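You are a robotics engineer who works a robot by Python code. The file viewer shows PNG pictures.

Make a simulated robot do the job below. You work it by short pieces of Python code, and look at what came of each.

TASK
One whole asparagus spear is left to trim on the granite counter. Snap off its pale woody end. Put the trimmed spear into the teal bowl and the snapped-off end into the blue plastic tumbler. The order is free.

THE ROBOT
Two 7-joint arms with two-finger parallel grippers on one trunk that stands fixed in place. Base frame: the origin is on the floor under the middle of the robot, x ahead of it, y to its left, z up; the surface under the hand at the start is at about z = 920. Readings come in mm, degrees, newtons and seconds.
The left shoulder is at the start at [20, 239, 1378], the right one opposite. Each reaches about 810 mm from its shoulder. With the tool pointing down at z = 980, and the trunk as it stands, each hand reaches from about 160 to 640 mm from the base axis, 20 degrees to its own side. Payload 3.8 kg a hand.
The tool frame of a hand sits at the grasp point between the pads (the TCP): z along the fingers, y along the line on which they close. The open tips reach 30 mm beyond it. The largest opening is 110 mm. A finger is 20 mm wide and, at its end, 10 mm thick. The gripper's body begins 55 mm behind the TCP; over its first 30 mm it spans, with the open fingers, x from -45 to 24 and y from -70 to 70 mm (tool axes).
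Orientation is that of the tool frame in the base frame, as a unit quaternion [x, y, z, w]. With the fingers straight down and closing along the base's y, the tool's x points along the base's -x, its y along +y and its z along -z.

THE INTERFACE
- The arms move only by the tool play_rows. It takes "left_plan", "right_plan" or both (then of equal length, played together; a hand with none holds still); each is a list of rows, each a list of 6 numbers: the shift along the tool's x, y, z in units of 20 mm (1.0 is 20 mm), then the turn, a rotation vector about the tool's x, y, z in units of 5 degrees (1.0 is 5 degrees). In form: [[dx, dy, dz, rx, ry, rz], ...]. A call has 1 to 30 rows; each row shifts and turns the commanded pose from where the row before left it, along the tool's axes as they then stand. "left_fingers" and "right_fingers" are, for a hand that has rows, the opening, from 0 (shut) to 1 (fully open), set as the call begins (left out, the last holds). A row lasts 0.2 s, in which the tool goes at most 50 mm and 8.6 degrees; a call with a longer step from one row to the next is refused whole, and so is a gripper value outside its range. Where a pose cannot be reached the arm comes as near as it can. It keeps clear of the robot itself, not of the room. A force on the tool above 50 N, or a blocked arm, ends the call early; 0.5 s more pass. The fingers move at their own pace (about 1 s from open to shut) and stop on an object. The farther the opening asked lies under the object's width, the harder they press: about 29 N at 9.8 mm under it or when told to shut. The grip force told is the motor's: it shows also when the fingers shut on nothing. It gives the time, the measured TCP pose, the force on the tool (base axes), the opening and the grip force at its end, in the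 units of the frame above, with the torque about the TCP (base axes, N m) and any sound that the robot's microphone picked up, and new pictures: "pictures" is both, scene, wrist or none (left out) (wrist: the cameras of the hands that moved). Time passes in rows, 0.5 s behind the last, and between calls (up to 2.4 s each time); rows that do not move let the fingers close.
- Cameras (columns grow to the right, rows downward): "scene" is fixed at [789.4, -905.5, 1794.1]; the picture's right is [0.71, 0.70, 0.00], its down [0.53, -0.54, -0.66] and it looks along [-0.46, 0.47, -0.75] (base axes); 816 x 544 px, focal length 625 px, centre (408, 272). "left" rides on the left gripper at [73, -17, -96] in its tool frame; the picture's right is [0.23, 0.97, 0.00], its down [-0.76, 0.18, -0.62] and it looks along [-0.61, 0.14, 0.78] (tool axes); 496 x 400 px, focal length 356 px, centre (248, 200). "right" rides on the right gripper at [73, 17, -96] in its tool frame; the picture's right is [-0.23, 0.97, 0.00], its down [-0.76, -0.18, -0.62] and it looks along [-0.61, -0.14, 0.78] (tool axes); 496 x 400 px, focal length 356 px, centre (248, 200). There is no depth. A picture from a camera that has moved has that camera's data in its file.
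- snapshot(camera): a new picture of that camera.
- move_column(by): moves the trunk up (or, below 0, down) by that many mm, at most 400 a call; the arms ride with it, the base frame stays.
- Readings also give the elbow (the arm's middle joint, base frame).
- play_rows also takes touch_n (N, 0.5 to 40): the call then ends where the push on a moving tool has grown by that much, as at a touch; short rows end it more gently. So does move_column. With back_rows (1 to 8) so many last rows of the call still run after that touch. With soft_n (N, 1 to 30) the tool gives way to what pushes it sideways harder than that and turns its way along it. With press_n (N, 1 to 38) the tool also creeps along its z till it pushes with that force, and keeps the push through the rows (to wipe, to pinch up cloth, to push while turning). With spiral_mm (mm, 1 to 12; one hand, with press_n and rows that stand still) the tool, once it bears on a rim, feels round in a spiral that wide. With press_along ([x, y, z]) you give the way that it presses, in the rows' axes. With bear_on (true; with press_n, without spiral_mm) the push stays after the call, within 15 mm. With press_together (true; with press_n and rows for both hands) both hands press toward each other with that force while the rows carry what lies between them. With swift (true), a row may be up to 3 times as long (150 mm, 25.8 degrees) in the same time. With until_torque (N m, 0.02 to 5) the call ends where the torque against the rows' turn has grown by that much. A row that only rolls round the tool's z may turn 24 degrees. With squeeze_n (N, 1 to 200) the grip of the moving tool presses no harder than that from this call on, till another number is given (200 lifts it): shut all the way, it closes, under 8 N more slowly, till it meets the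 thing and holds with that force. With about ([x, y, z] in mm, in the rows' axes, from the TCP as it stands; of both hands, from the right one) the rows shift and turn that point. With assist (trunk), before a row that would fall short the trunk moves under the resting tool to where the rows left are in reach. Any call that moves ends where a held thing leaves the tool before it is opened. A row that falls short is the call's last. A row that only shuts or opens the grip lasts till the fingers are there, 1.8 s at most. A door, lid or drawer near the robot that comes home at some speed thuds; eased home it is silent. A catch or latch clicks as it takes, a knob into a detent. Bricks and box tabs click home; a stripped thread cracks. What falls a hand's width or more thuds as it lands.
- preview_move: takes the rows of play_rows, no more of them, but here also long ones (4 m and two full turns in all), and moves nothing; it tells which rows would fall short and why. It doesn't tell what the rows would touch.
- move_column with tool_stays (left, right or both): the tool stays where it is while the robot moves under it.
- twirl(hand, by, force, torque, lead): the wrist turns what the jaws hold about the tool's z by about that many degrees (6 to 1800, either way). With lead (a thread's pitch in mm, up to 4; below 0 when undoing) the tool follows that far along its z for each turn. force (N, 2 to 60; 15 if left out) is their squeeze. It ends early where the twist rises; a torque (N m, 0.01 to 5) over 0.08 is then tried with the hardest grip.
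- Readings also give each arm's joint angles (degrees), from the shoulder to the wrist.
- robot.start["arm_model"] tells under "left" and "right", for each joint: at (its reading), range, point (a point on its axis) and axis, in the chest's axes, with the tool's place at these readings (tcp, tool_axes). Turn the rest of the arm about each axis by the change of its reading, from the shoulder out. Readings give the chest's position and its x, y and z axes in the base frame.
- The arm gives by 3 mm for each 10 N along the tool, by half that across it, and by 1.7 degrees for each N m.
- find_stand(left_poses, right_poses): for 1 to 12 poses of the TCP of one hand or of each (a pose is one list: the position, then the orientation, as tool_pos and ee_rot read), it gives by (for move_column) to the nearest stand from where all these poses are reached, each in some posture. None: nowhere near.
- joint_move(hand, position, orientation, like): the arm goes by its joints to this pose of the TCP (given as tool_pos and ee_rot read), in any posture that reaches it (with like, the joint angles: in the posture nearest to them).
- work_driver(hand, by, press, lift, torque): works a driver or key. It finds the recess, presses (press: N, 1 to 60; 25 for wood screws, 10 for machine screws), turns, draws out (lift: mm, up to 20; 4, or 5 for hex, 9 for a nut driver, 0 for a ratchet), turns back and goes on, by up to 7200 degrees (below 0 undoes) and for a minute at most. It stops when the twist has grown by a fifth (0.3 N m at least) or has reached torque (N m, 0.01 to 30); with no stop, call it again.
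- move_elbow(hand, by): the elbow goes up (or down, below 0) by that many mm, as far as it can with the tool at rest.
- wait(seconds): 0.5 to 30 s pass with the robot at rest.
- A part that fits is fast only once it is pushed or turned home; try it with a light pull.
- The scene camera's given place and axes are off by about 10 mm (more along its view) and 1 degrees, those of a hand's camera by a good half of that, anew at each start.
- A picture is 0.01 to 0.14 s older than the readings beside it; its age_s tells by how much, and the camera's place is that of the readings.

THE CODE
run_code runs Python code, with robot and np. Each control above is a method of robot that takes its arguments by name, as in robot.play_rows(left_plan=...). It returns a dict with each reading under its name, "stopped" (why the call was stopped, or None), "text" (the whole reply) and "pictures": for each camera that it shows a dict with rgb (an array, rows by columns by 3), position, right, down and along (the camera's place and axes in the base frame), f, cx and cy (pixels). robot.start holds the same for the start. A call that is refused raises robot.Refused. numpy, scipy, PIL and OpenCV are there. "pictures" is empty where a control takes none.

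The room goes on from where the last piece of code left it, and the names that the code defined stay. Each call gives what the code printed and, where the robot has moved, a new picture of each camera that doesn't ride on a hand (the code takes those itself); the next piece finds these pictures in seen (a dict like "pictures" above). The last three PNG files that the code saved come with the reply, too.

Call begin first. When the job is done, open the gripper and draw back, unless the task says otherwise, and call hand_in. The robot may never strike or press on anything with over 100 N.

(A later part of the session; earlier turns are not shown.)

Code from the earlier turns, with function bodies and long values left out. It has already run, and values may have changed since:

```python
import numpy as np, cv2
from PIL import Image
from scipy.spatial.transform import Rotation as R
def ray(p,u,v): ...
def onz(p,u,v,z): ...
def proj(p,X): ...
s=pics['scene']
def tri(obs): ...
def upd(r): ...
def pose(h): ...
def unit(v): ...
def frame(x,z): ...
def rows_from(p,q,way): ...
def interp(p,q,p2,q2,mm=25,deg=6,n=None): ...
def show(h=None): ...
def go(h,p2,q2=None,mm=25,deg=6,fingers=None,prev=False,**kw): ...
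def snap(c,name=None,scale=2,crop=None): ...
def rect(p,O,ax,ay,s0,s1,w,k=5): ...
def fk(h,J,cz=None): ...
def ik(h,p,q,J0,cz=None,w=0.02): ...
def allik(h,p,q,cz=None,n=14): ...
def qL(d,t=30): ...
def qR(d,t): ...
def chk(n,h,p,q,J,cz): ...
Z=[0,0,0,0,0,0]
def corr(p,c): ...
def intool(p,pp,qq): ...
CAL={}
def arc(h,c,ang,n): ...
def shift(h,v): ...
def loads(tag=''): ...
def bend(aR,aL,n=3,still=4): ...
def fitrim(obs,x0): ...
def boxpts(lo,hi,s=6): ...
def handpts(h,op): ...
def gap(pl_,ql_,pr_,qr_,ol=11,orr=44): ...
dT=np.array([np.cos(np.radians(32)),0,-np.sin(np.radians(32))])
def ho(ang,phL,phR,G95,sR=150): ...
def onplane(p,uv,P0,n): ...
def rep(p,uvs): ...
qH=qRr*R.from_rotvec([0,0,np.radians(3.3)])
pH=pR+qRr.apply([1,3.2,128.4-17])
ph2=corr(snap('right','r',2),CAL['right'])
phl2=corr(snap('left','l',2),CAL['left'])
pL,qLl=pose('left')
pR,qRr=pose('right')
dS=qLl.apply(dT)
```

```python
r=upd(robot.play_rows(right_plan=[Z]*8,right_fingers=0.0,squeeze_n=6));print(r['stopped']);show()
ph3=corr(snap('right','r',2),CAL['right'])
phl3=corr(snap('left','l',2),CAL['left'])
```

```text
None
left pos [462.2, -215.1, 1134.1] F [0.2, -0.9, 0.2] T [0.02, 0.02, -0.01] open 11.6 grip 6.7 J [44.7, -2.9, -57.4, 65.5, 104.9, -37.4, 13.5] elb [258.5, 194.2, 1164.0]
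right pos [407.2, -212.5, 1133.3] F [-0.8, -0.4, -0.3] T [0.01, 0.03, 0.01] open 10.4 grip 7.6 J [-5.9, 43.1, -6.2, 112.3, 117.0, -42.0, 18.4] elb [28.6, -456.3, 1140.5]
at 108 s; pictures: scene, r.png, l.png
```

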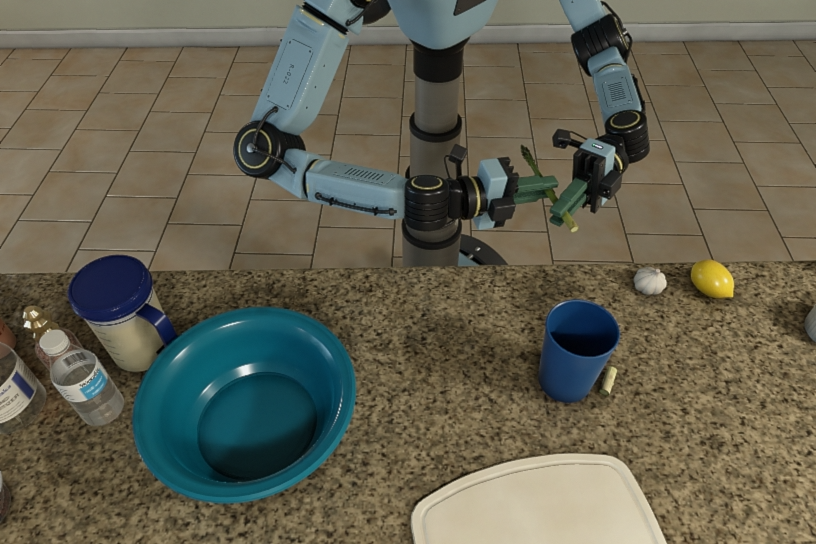

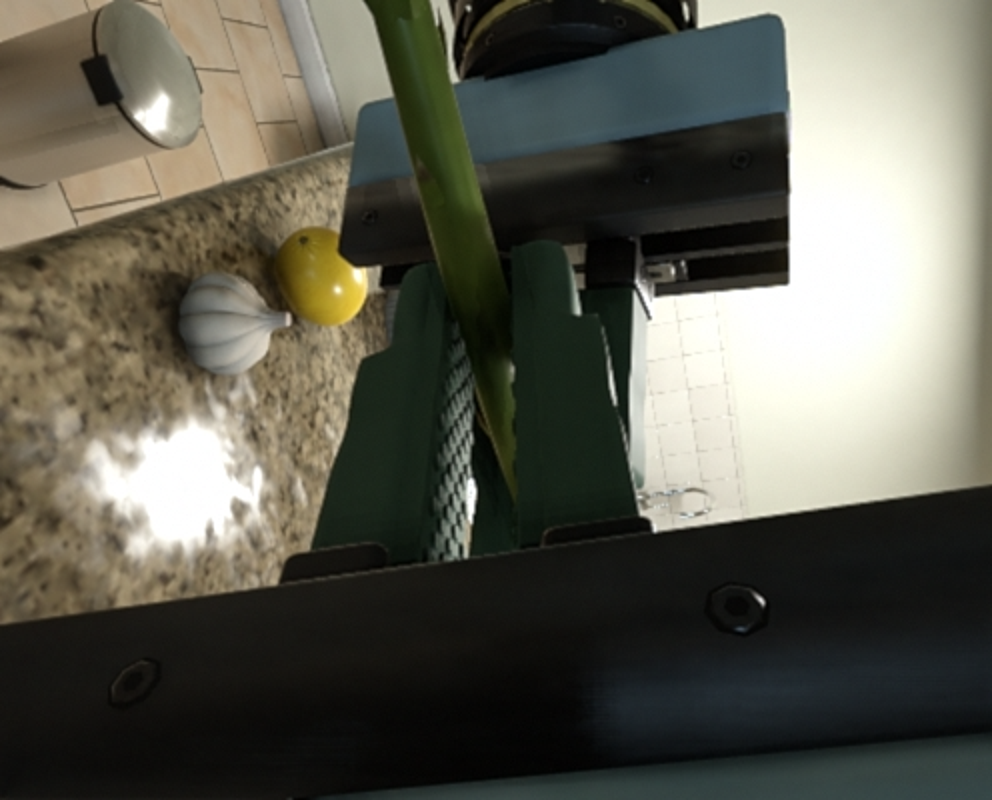

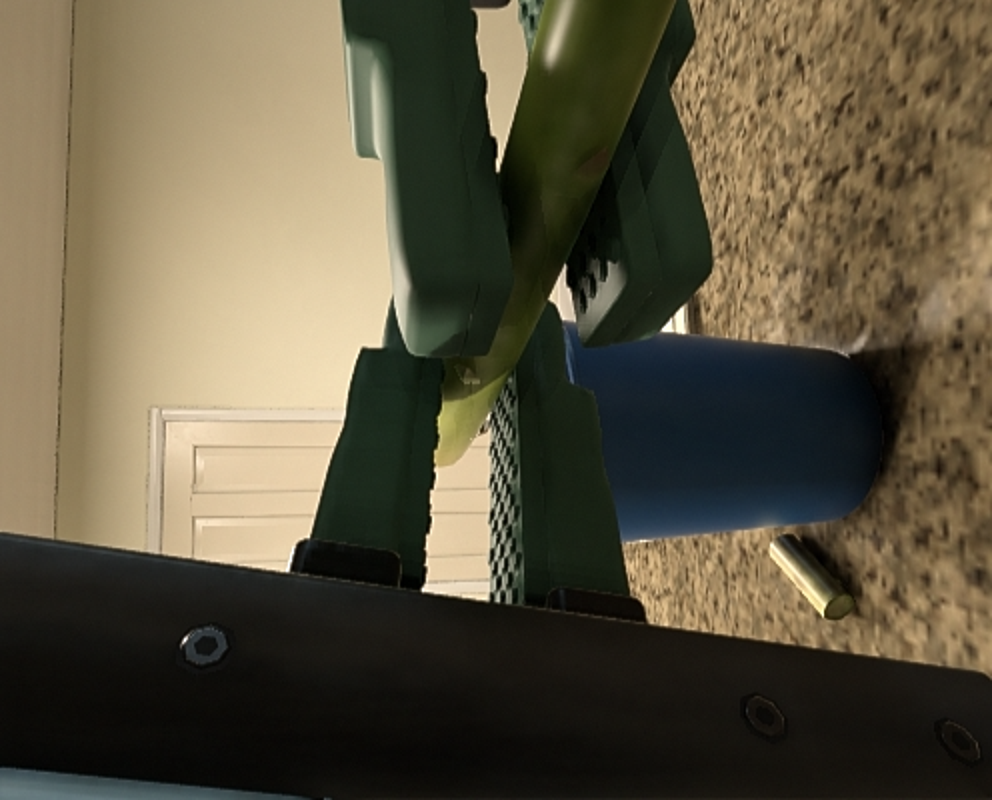

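```python
r=upd(robot.play_rows(left_plan=[Z]*5,left_fingers=0.38));print(r['stopped'])
r=upd(robot.play_rows(right_plan=[Z]*3,right_fingers=0.0,squeeze_n=11));show()
pL,qLl=pose('left')
away=unit(-qLl.apply([0,0,1])-dS*(-qLl.apply([0,0,1])@dS));print(away)
go('left',pL+away*50,mm=8,touch_n=4)
go('left',pL+away*60+[-30,90,70],mm=15)
sc=snap('scene','s',4,(430,60,730,280))
```

```text
None
left pos [462.3, -215.1, 1134.1] F [0.4, 0.3, -0.2] T [0.01, 0.0, 0.02] open 41.3 grip 0.1 J [44.7, -2.9, -57.4, 65.5, 104.9, -37.4, 13.5] elb [258.5, 194.2, 1164.0]
right pos [407.2, -212.6, 1133.2] F [-0.3, -0.6, -0.3] T [-0.01, -0.01, -0.01] open 10.0 grip 14.4 J [-5.9, 43.1, -6.2, 112.3, 117.0, -42.0, 18.5] elb [28.6, -456.3, 1140.5]
[0.48535625 0.85643704 0.17591165]
err mm [ 1.7  0.5 -0.7] deg 0.0
left pos [488.3, -171.8, 1142.2] F [-1.0, -0.3, -0.2] T [-0.01, -0.02, 0.01] open 41.3 grip 0.1 J [45.7, 1.3, -53.8, 66.2, 107.3, -42.3, 12.2] elb [261.1, 222.2, 1163.5]
err mm [ 2.2 -1.  -0.5] deg 0.0
left pos [463.6, -74.7, 1214.2] F [0.4, 1.0, 0.2] T [-0.04, -0.02, 0.02] open 41.3 grip 0.0 J [46.8, 20.9, -53.1, 92.7, 106.5, -42.1, 29.6] elb [257.1, 328.0, 1180.7]
at 115 s; pictures: scene, s.png
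```

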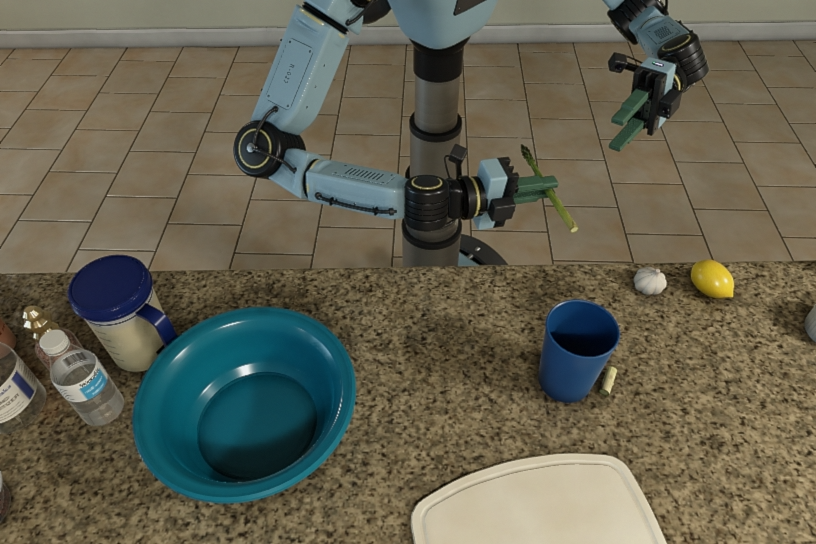

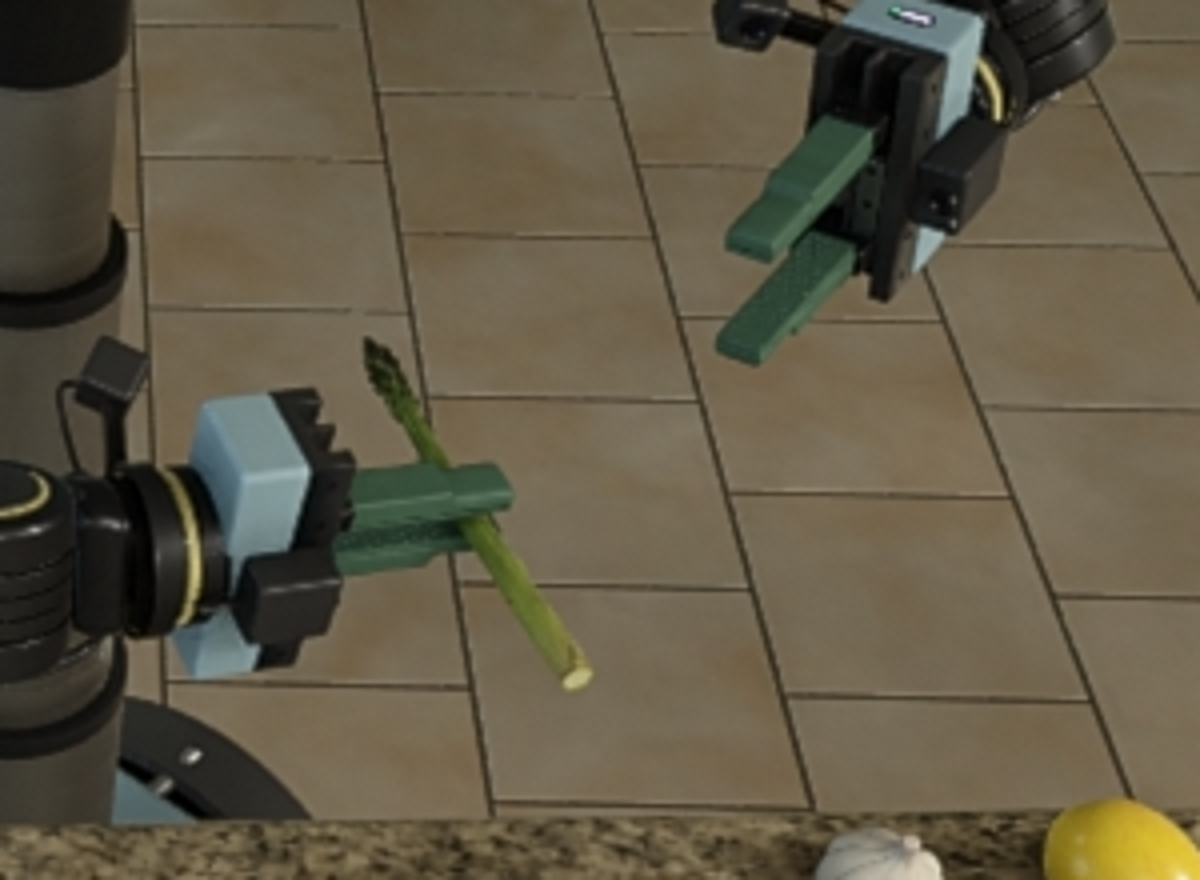

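```python
qB=frame([-0.6,0.8,0],[0,0,-1])
go('right',[410,-400,1150],qB,prev=True,deg=4)
go('right',[410,-400,1150],qB,deg=4,mm=15)
go('right',[330,-600,1150],qB,prev=True)
go('right',[330,-600,1150],qB,mm=15)
pb1=corr(snap('right','r0',2),CAL['right'])
go('right',[305,-700,1140],qB,prev=True)
go('right',[305,-700,1140],qB,mm=15)
pb2=corr(snap('right','r',2),CAL['right'])
```

```text
every row is in reach
err mm [ 0.8  0.2 -0.4] deg 0.35
right pos [410.8, -399.8, 1149.6] F [0.2, 0.3, 1.1] T [0.0, 0.01, 0.01] open 9.9 grip 14.7 J [41.9, 63.7, -35.3, 105.0, 73.6, -103.6, 82.7] elb [141.0, -519.9, 1277.7]
every row is in reach
err mm [-1.5  1.2  1.5] deg 0.33
right pos [328.5, -598.8, 1151.5] F [0.6, -0.2, 0.0] T [-0.01, 0.01, 0.02] open 9.9 grip 14.6 J [23.1, 95.4, -35.0, 91.5, 94.8, -77.9, 51.6] elb [36.5, -561.4, 1401.9]
every row is in reach
err mm [ 1.  -0.8  1.4] deg 0.25
right pos [306.0, -700.8, 1141.4] F [-0.3, 0.0, -0.2] T [0.02, 0.0, 0.0] open 9.9 grip 14.4 J [23.4, 91.3, -34.5, 68.6, 95.0, -80.1, 30.9] elb [45.8, -562.8, 1378.2]
at 125 s; pictures: scene, r0.png, r.png
```

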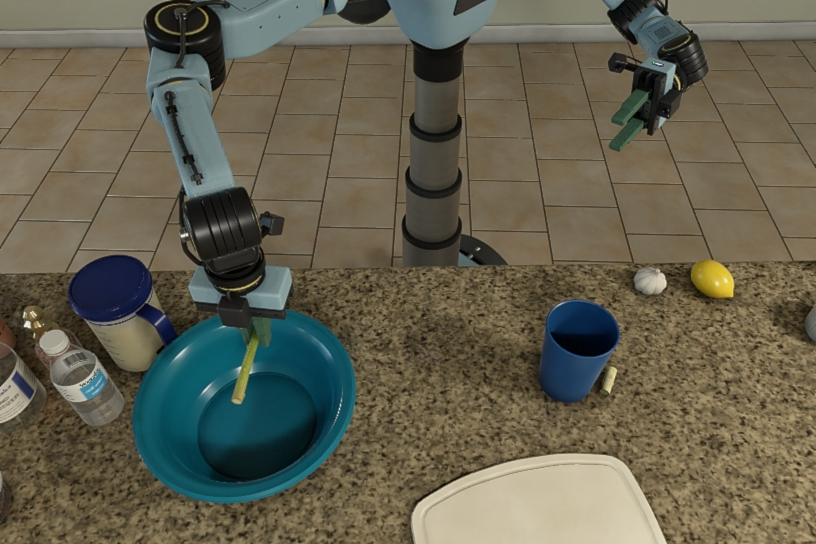

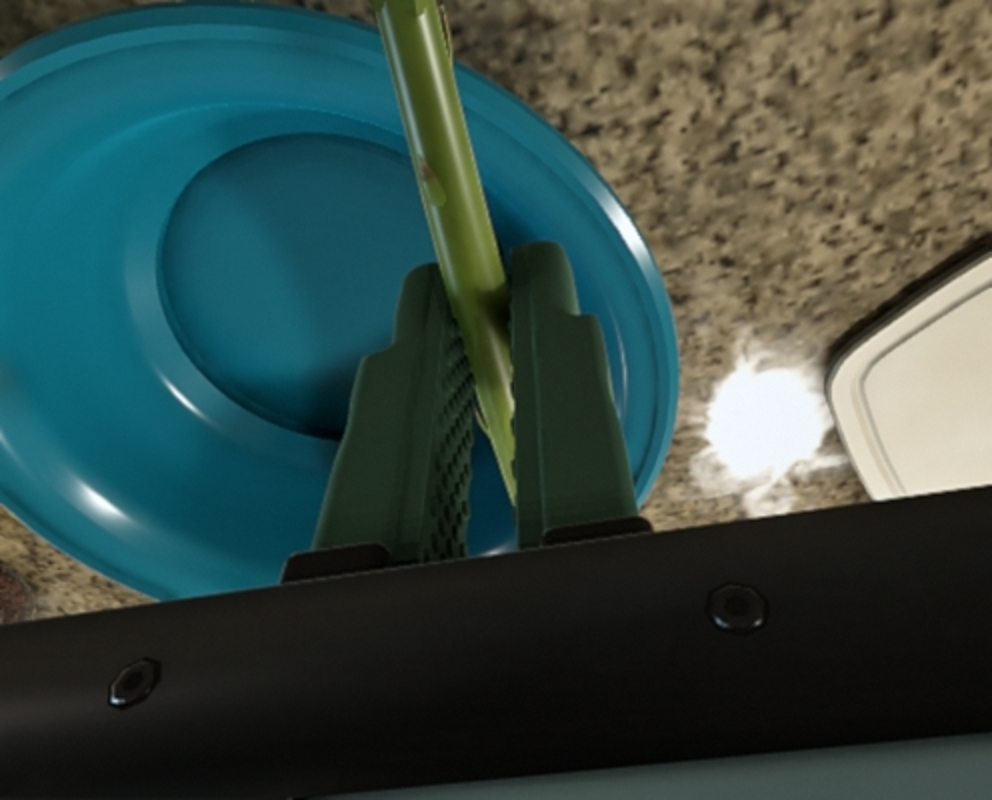

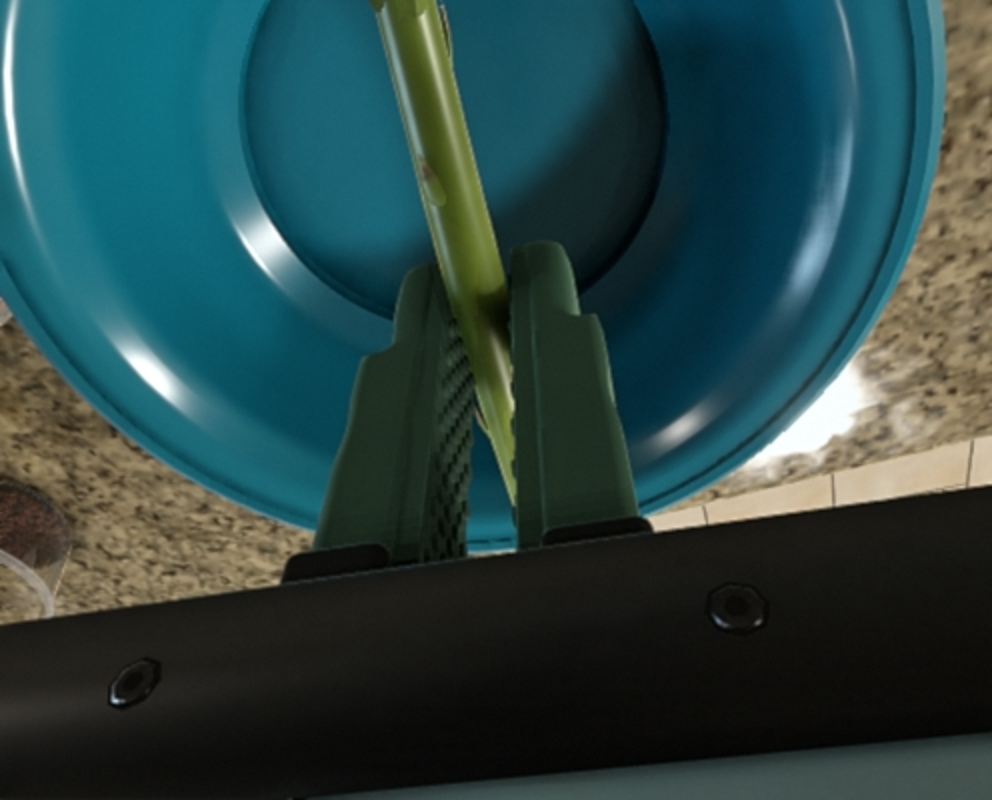

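```python
print('rim',fitrim([(pb1,[(0,60),(100,15),(200,2),(330,14),(470,67),(570,140),(645,240),(679,370),(665,460),(640,510),(160,600),(70,555),(0,500)]),(pb2,[(940,0),(946,80),(932,190),(890,305),(830,390),(740,465),(650,512),(500,550),(310,528),(200,485),(100,412),(0,298)])],[310,-740,1020,155]))
print('floor',fitrim([(pb1,[(158,265),(180,195),(240,148),(320,132),(400,150),(180,340),(240,405),(335,440)]),(pb2,[(270,0),(240,100),(262,200),(320,280),(390,320),(585,292),(645,220),(668,120),(640,10)])],[310,-740,925,90]))
```

```text
rim (array([ 306.5, -739.8, 1018.3,  155.5]), array([ 0.1,  0.6,  0.4,  0.7,  0.6,  0.3, -0.9, -2.1, -1.6, -0.7, -0.4,
       -0.3, -1.2, -1.2, -0.5,  0.3,  1.9,  2.3,  0.7, -0.3,  0.9, -0.6,
        1. , -0.3,  0.2]))
floor (array([ 307.7, -742.3,  925.5,   91.9]), array([ 1.1,  1.1,  0.4,  0.4, -0.1,  0.2,  0.7, -0.7, -1.6, -0.9, -1.3,
        0.3,  0.5,  0.4, -0.2, -0.5,  0.1]))
at 125 s; pictures: none, as the robot has not moved
```

```python
go('right',[310,-744.5,1140],qB,mm=12)
r=upd(robot.move_column(by=-60));print(r['stopped']);show()
go('right',[310,-744.5,1000],qB,prev=True)
go('right',[310,-744.5,1000],qB,mm=8)
go('right',[310,-744.5,976],qB,mm=1.2,touch_n=2)
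pb3=corr(snap('right','r',2),CAL['right'])
sc=snap('scene','s',4,(120,280,380,520))
```

```text
err mm [-0.5 -2.1 -0.7] deg 0.19
right pos [309.5, -746.6, 1139.3] F [0.3, -0.6, -0.8] T [0.01, 0.0, -0.01] open 9.9 grip 15.0 J [34.6, 80.6, -29.5, 50.8, 80.6, -89.4, 18.7] elb [74.9, -556.0, 1335.8]
None
left pos [462.2, -73.0, 1153.8] F [0.3, 0.7, -0.6] T [-0.01, 0.01, 0.0] open 41.3 grip 0.0 J [47.3, 21.3, -53.8, 92.8, 107.2, -41.5, 29.5] elb [260.7, 333.0, 1124.7]
right pos [308.7, -744.5, 1080.5] F [0.0, 0.4, -0.9] T [-0.01, -0.03, -0.01] open 9.9 grip 15.0 J [34.6, 81.0, -30.2, 51.3, 81.1, -89.0, 19.1] elb [77.9, -553.2, 1280.4]
every row is in reach
err mm [ 0.8 -1.3 -1.7] deg 0.36
right pos [310.8, -745.8, 998.3] F [-1.1, -0.3, -0.5] T [0.02, 0.0, -0.03] open 9.9 grip 14.3 J [31.3, 73.7, -31.3, 43.2, 79.6, -80.7, 15.9] elb [98.2, -541.9, 1241.8]
err mm [-1.   1.2  1.6] deg 0.19
right pos [309.0, -743.3, 977.6] F [-0.9, 0.3, 0.2] T [0.03, 0.03, 0.0] open 9.9 grip 14.5 J [30.6, 71.6, -31.4, 40.8, 79.1, -78.6, 14.3] elb [100.5, -540.4, 1230.7]
at 134 s; pictures: scene, r.png, s.png
```

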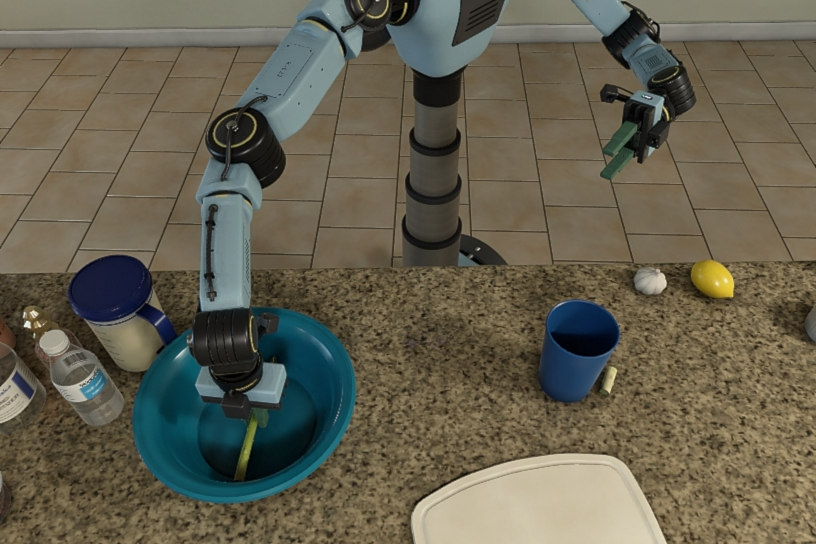

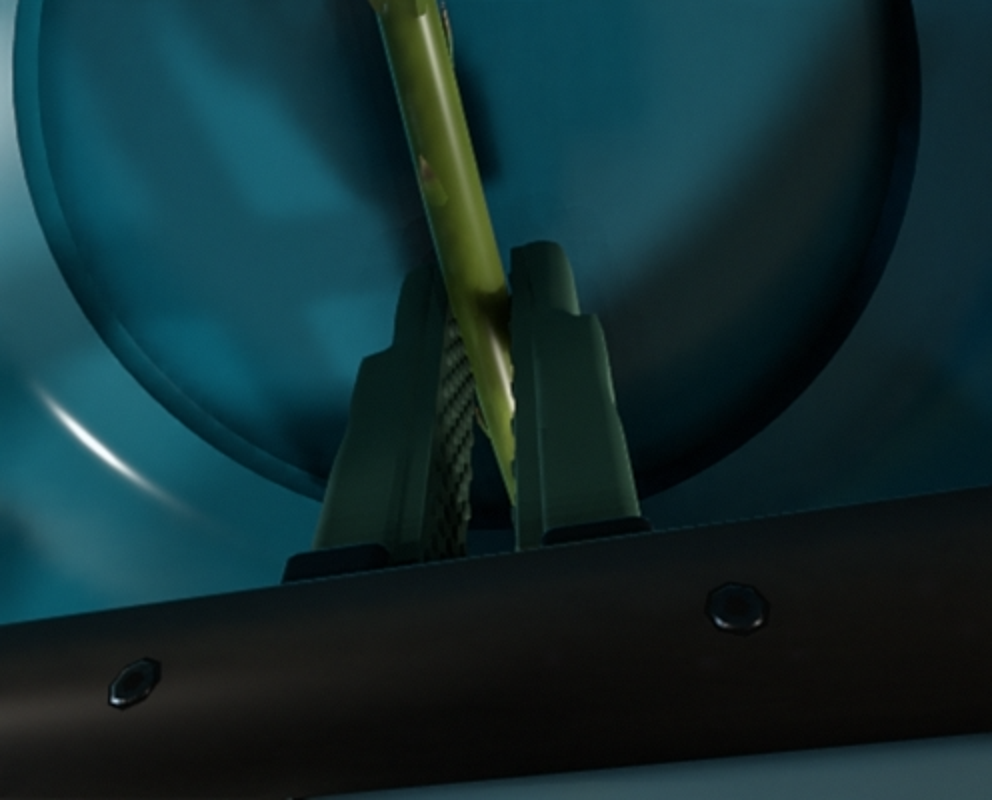

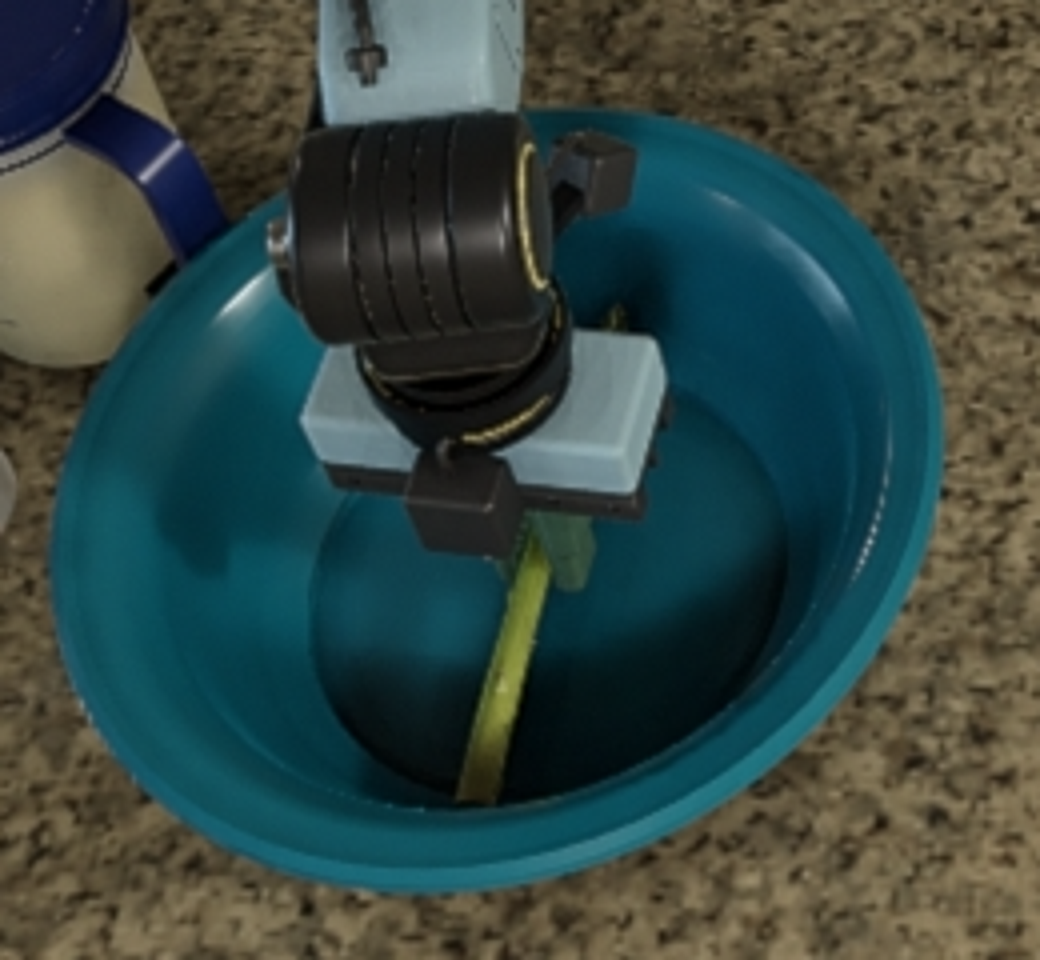

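```python
r=upd(robot.play_rows(right_plan=[[0,0,0.6/20,0,0,0]]*15,touch_n=1.5));print(r['stopped']);show('right')
r=upd(robot.play_rows(right_plan=[Z]*6,right_fingers=0.35));print(r['stopped']);show('right')
print([ln for ln in r['text'].split('\n') if not ln.startswith(('left_','right_','chest','trunk','t:'))])
pb4=corr(snap('right','r0',2),CAL['right'])
go('right',[310,-744.5,1060],qB,mm=10)
go('right',[300,-660,1180],qB,mm=15,fingers=1.0)
pb5=corr(snap('right','r',2),CAL['right'])
sc=snap('scene','s',4,(120,280,380,520))
```

```text
stopped in row 13 (right hand): the force on the tool changed by as much as was asked; the commanded pose now lies on the row's line, as far along as the tool got
right pos [308.7, -743.9, 971.8] F [-0.4, -1.2, 1.4] T [0.02, -0.01, -0.03] open 9.9 grip 14.7 J [30.7, 70.9, -31.4, 39.7, 78.8, -78.0, 13.7] elb [102.6, -539.7, 1226.1]
None
right pos [310.4, -742.9, 970.7] F [-0.4, -0.1, -0.4] T [0.01, 0.01, -0.01] open 37.8 grip 0.1 J [30.7, 70.9, -31.4, 39.9, 78.7, -78.0, 13.9] elb [102.6, -539.7, 1226.1]
["right joints allow a turn about the tool's z of: [160.0, -180.0]"]
err mm [-0.8 -1.9 -0.9] deg 0.19
right pos [309.2, -746.4, 1059.1] F [-0.2, -0.4, 0.4] T [0.02, 0.01, 0.0] open 37.8 grip 0.1 J [32.0, 79.3, -28.6, 49.6, 80.5, -87.1, 18.2] elb [80.7, -553.0, 1270.1]
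err mm [-2.9  2.4 -0.1] deg 0.19
right pos [297.1, -657.6, 1179.9] F [-0.5, -0.2, -0.4] T [-0.03, 0.02, -0.01] open 109.9 grip 0.1 J [25.3, 103.6, -31.7, 82.5, 103.0, -86.1, 38.8] elb [19.2, -555.5, 1382.5]
at 143 s; pictures: scene, r0.png, r.png, s.png
```

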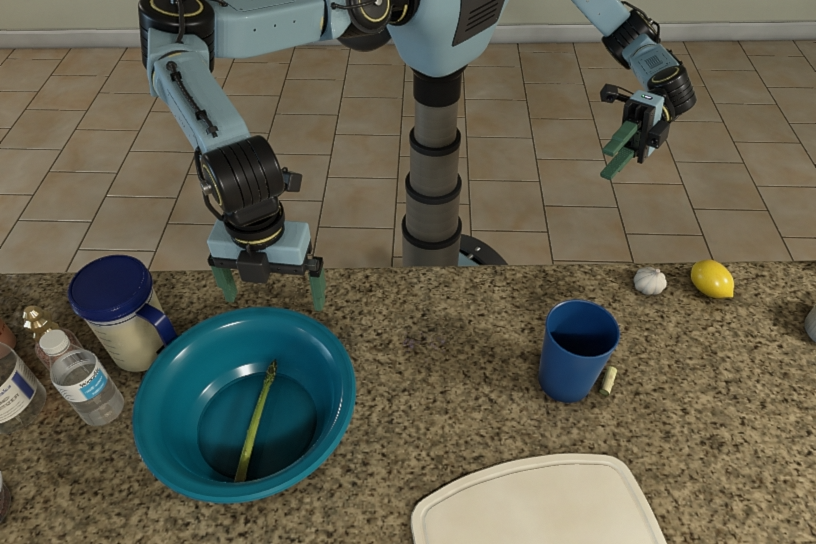

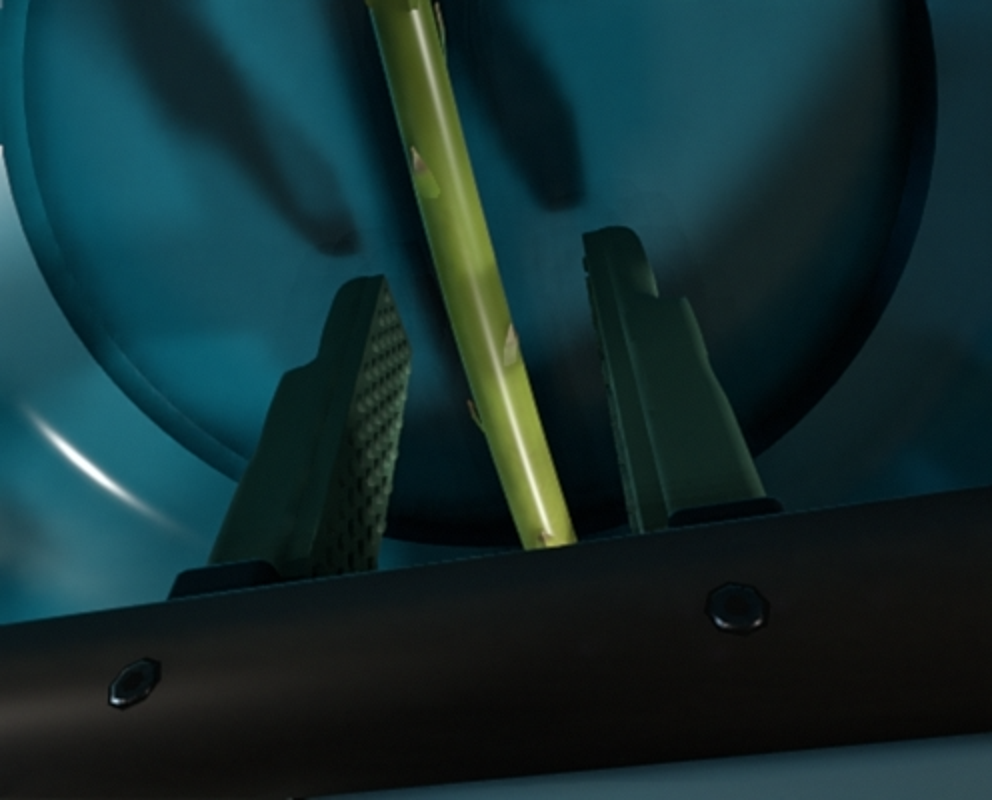

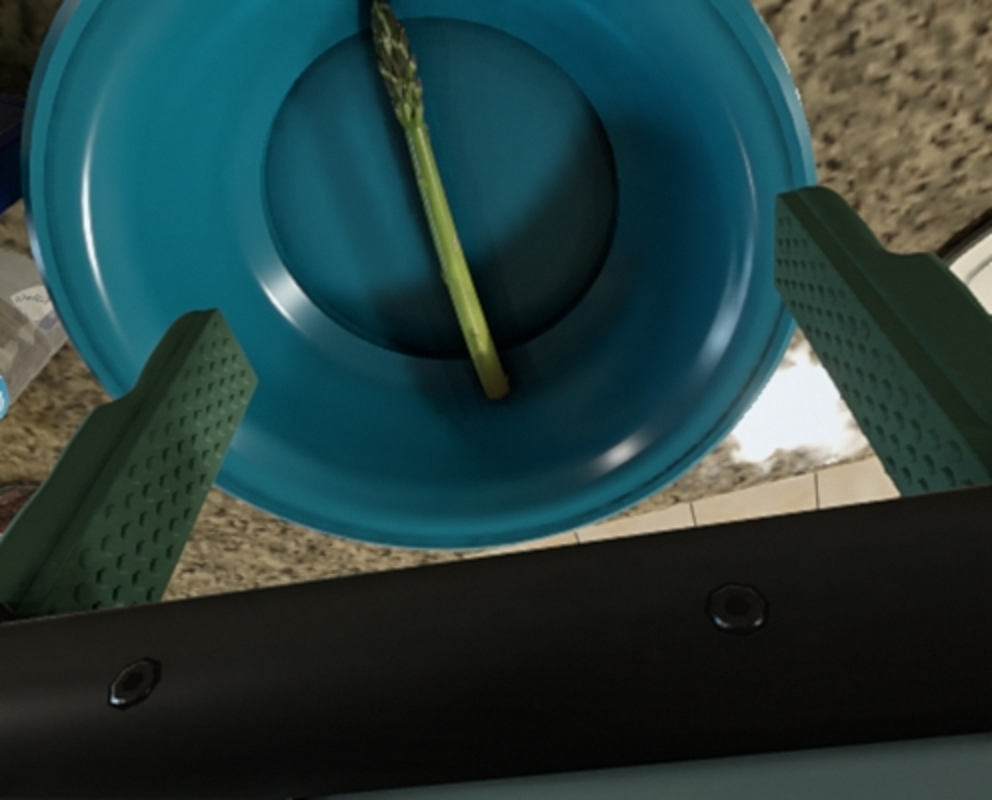

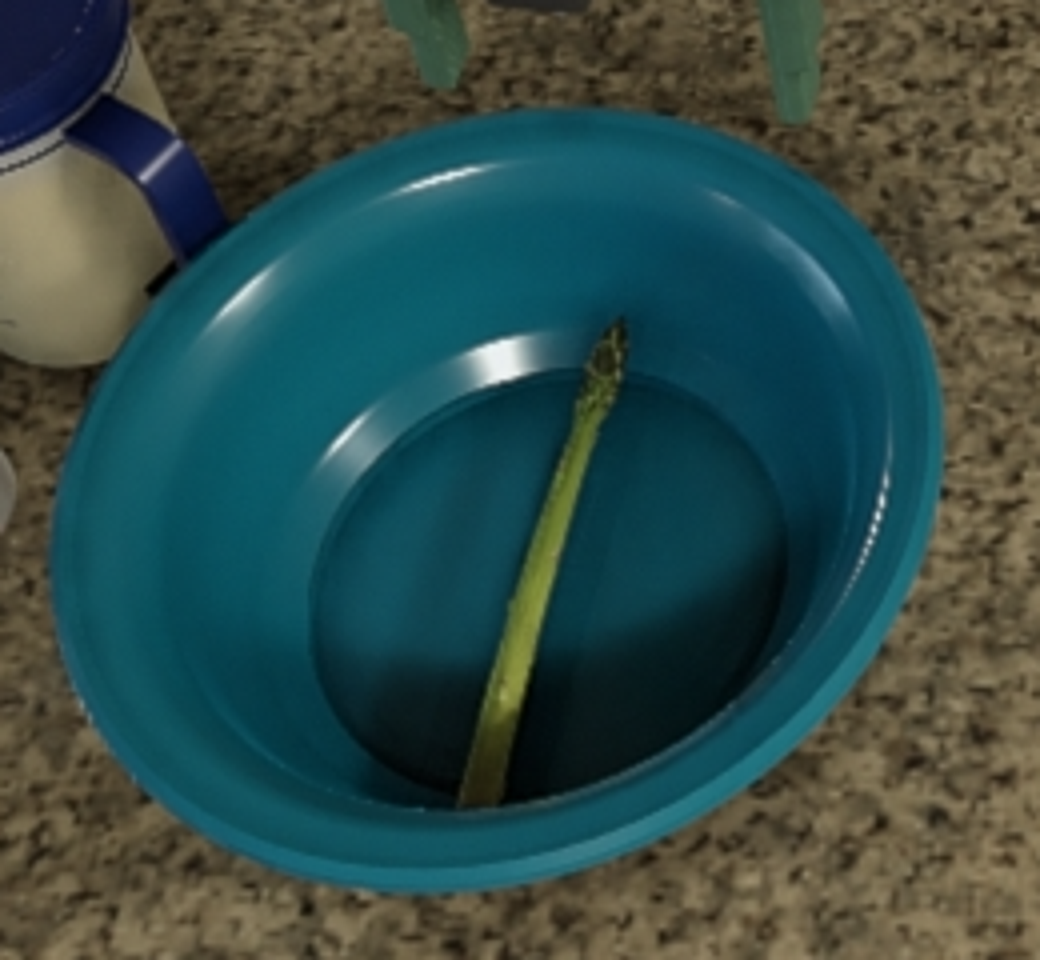

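```python
upd(robot.move_column(by=60))
upd(robot.play_rows(left_plan=[Z]*4,left_fingers=1.0))
go('right',[330,-480,1270],qB,mm=20)
upd(robot.wait(seconds=3));show()
sc=robot.snapshot(camera='scene')['pictures']['scene']
df=np.abs(cv2.GaussianBlur(sc['rgb'],(5,5),0).astype(int)-cv2.GaussianBlur(s['rgb'],(5,5),0).astype(int)).max(2)
Image.fromarray(np.clip(df*4,0,255).astype('u1')).save('diff.png')
```

```text
err mm [ 0.4 -1.3 -1.3] deg 0.19
right pos [330.4, -481.3, 1268.7] F [-0.5, 0.1, -0.2] T [0.02, 0.01, 0.02] open 109.9 grip 0.0 J [24.0, 86.9, -7.2, 110.7, 93.5, -106.7, 75.4] elb [56.8, -559.7, 1374.3]
left pos [462.6, -71.9, 1213.7] F [0.3, -0.2, 0.7] T [-0.01, -0.02, -0.03] open 110.0 grip 0.2 J [47.2, 21.2, -53.8, 92.7, 107.2, -41.5, 29.4] elb [258.2, 334.4, 1183.0]
right pos [330.5, -481.2, 1268.4] F [-0.1, -0.1, -0.4] T [0.02, -0.04, 0.03] open 109.9 grip 0.0 J [23.5, 87.6, -7.3, 111.0, 93.6, -105.7, 75.4] elb [53.6, -560.5, 1373.9]
at 152 s; pictures: scene, diff.png
```

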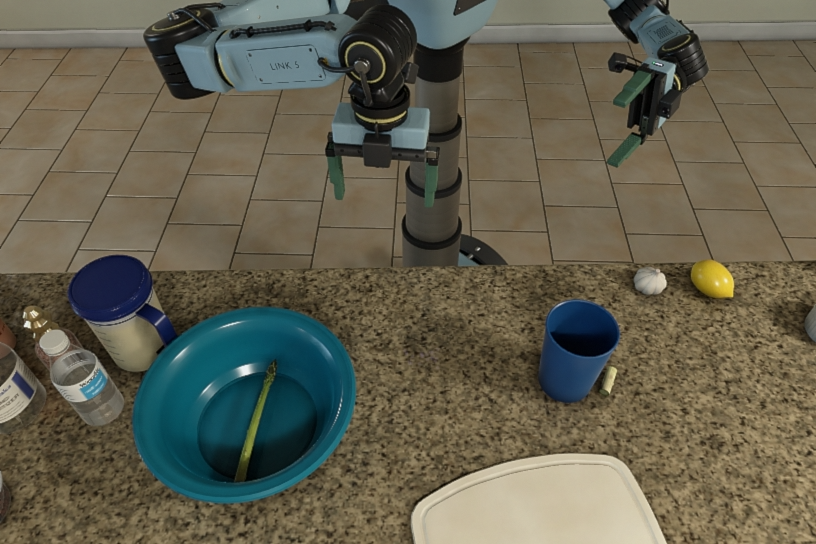

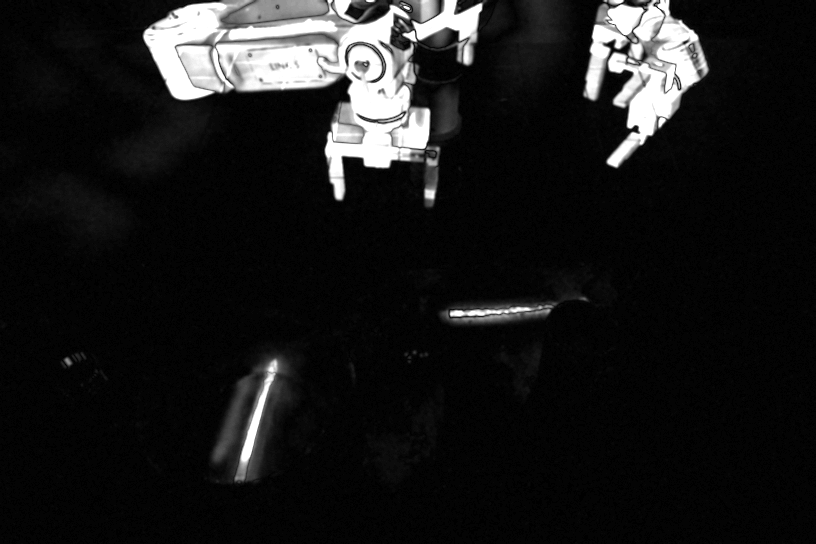

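```python
Image.fromarray(np.hstack([s['rgb'][310:440,20:140],sc['rgb'][310:440,20:140]])).resize((1200,650),Image.BICUBIC).save('cmp.png')
```

```text
at 152 s; pictures: cmp.png
```

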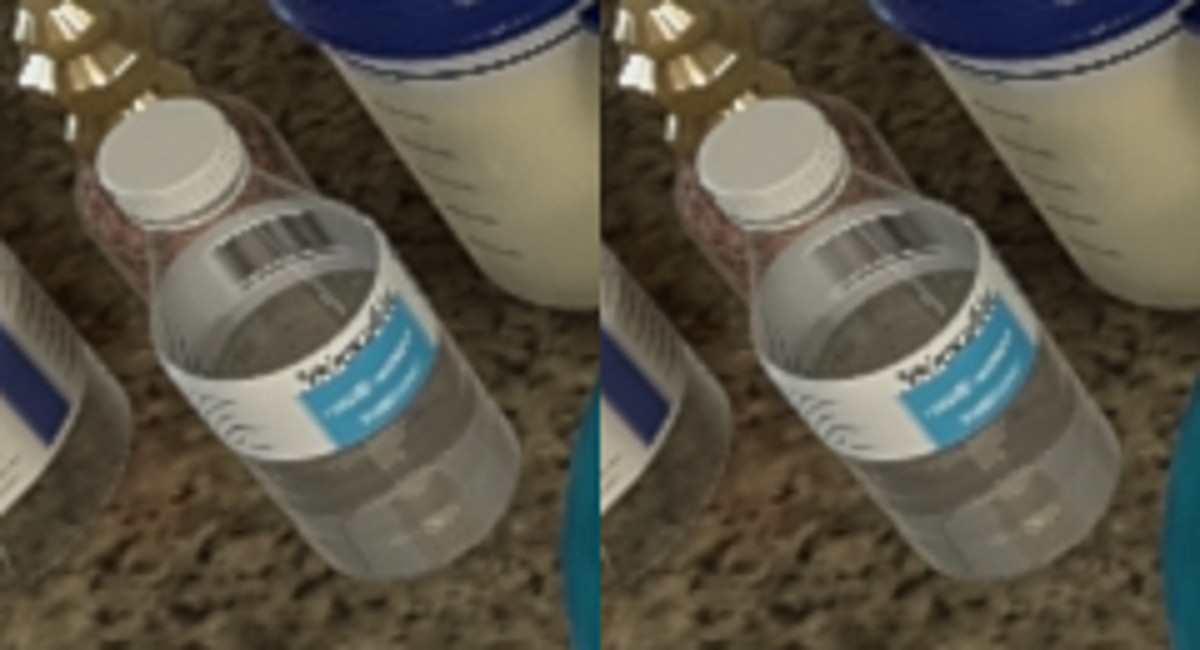

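Request:
hand_in()

```text
Handed in.
```

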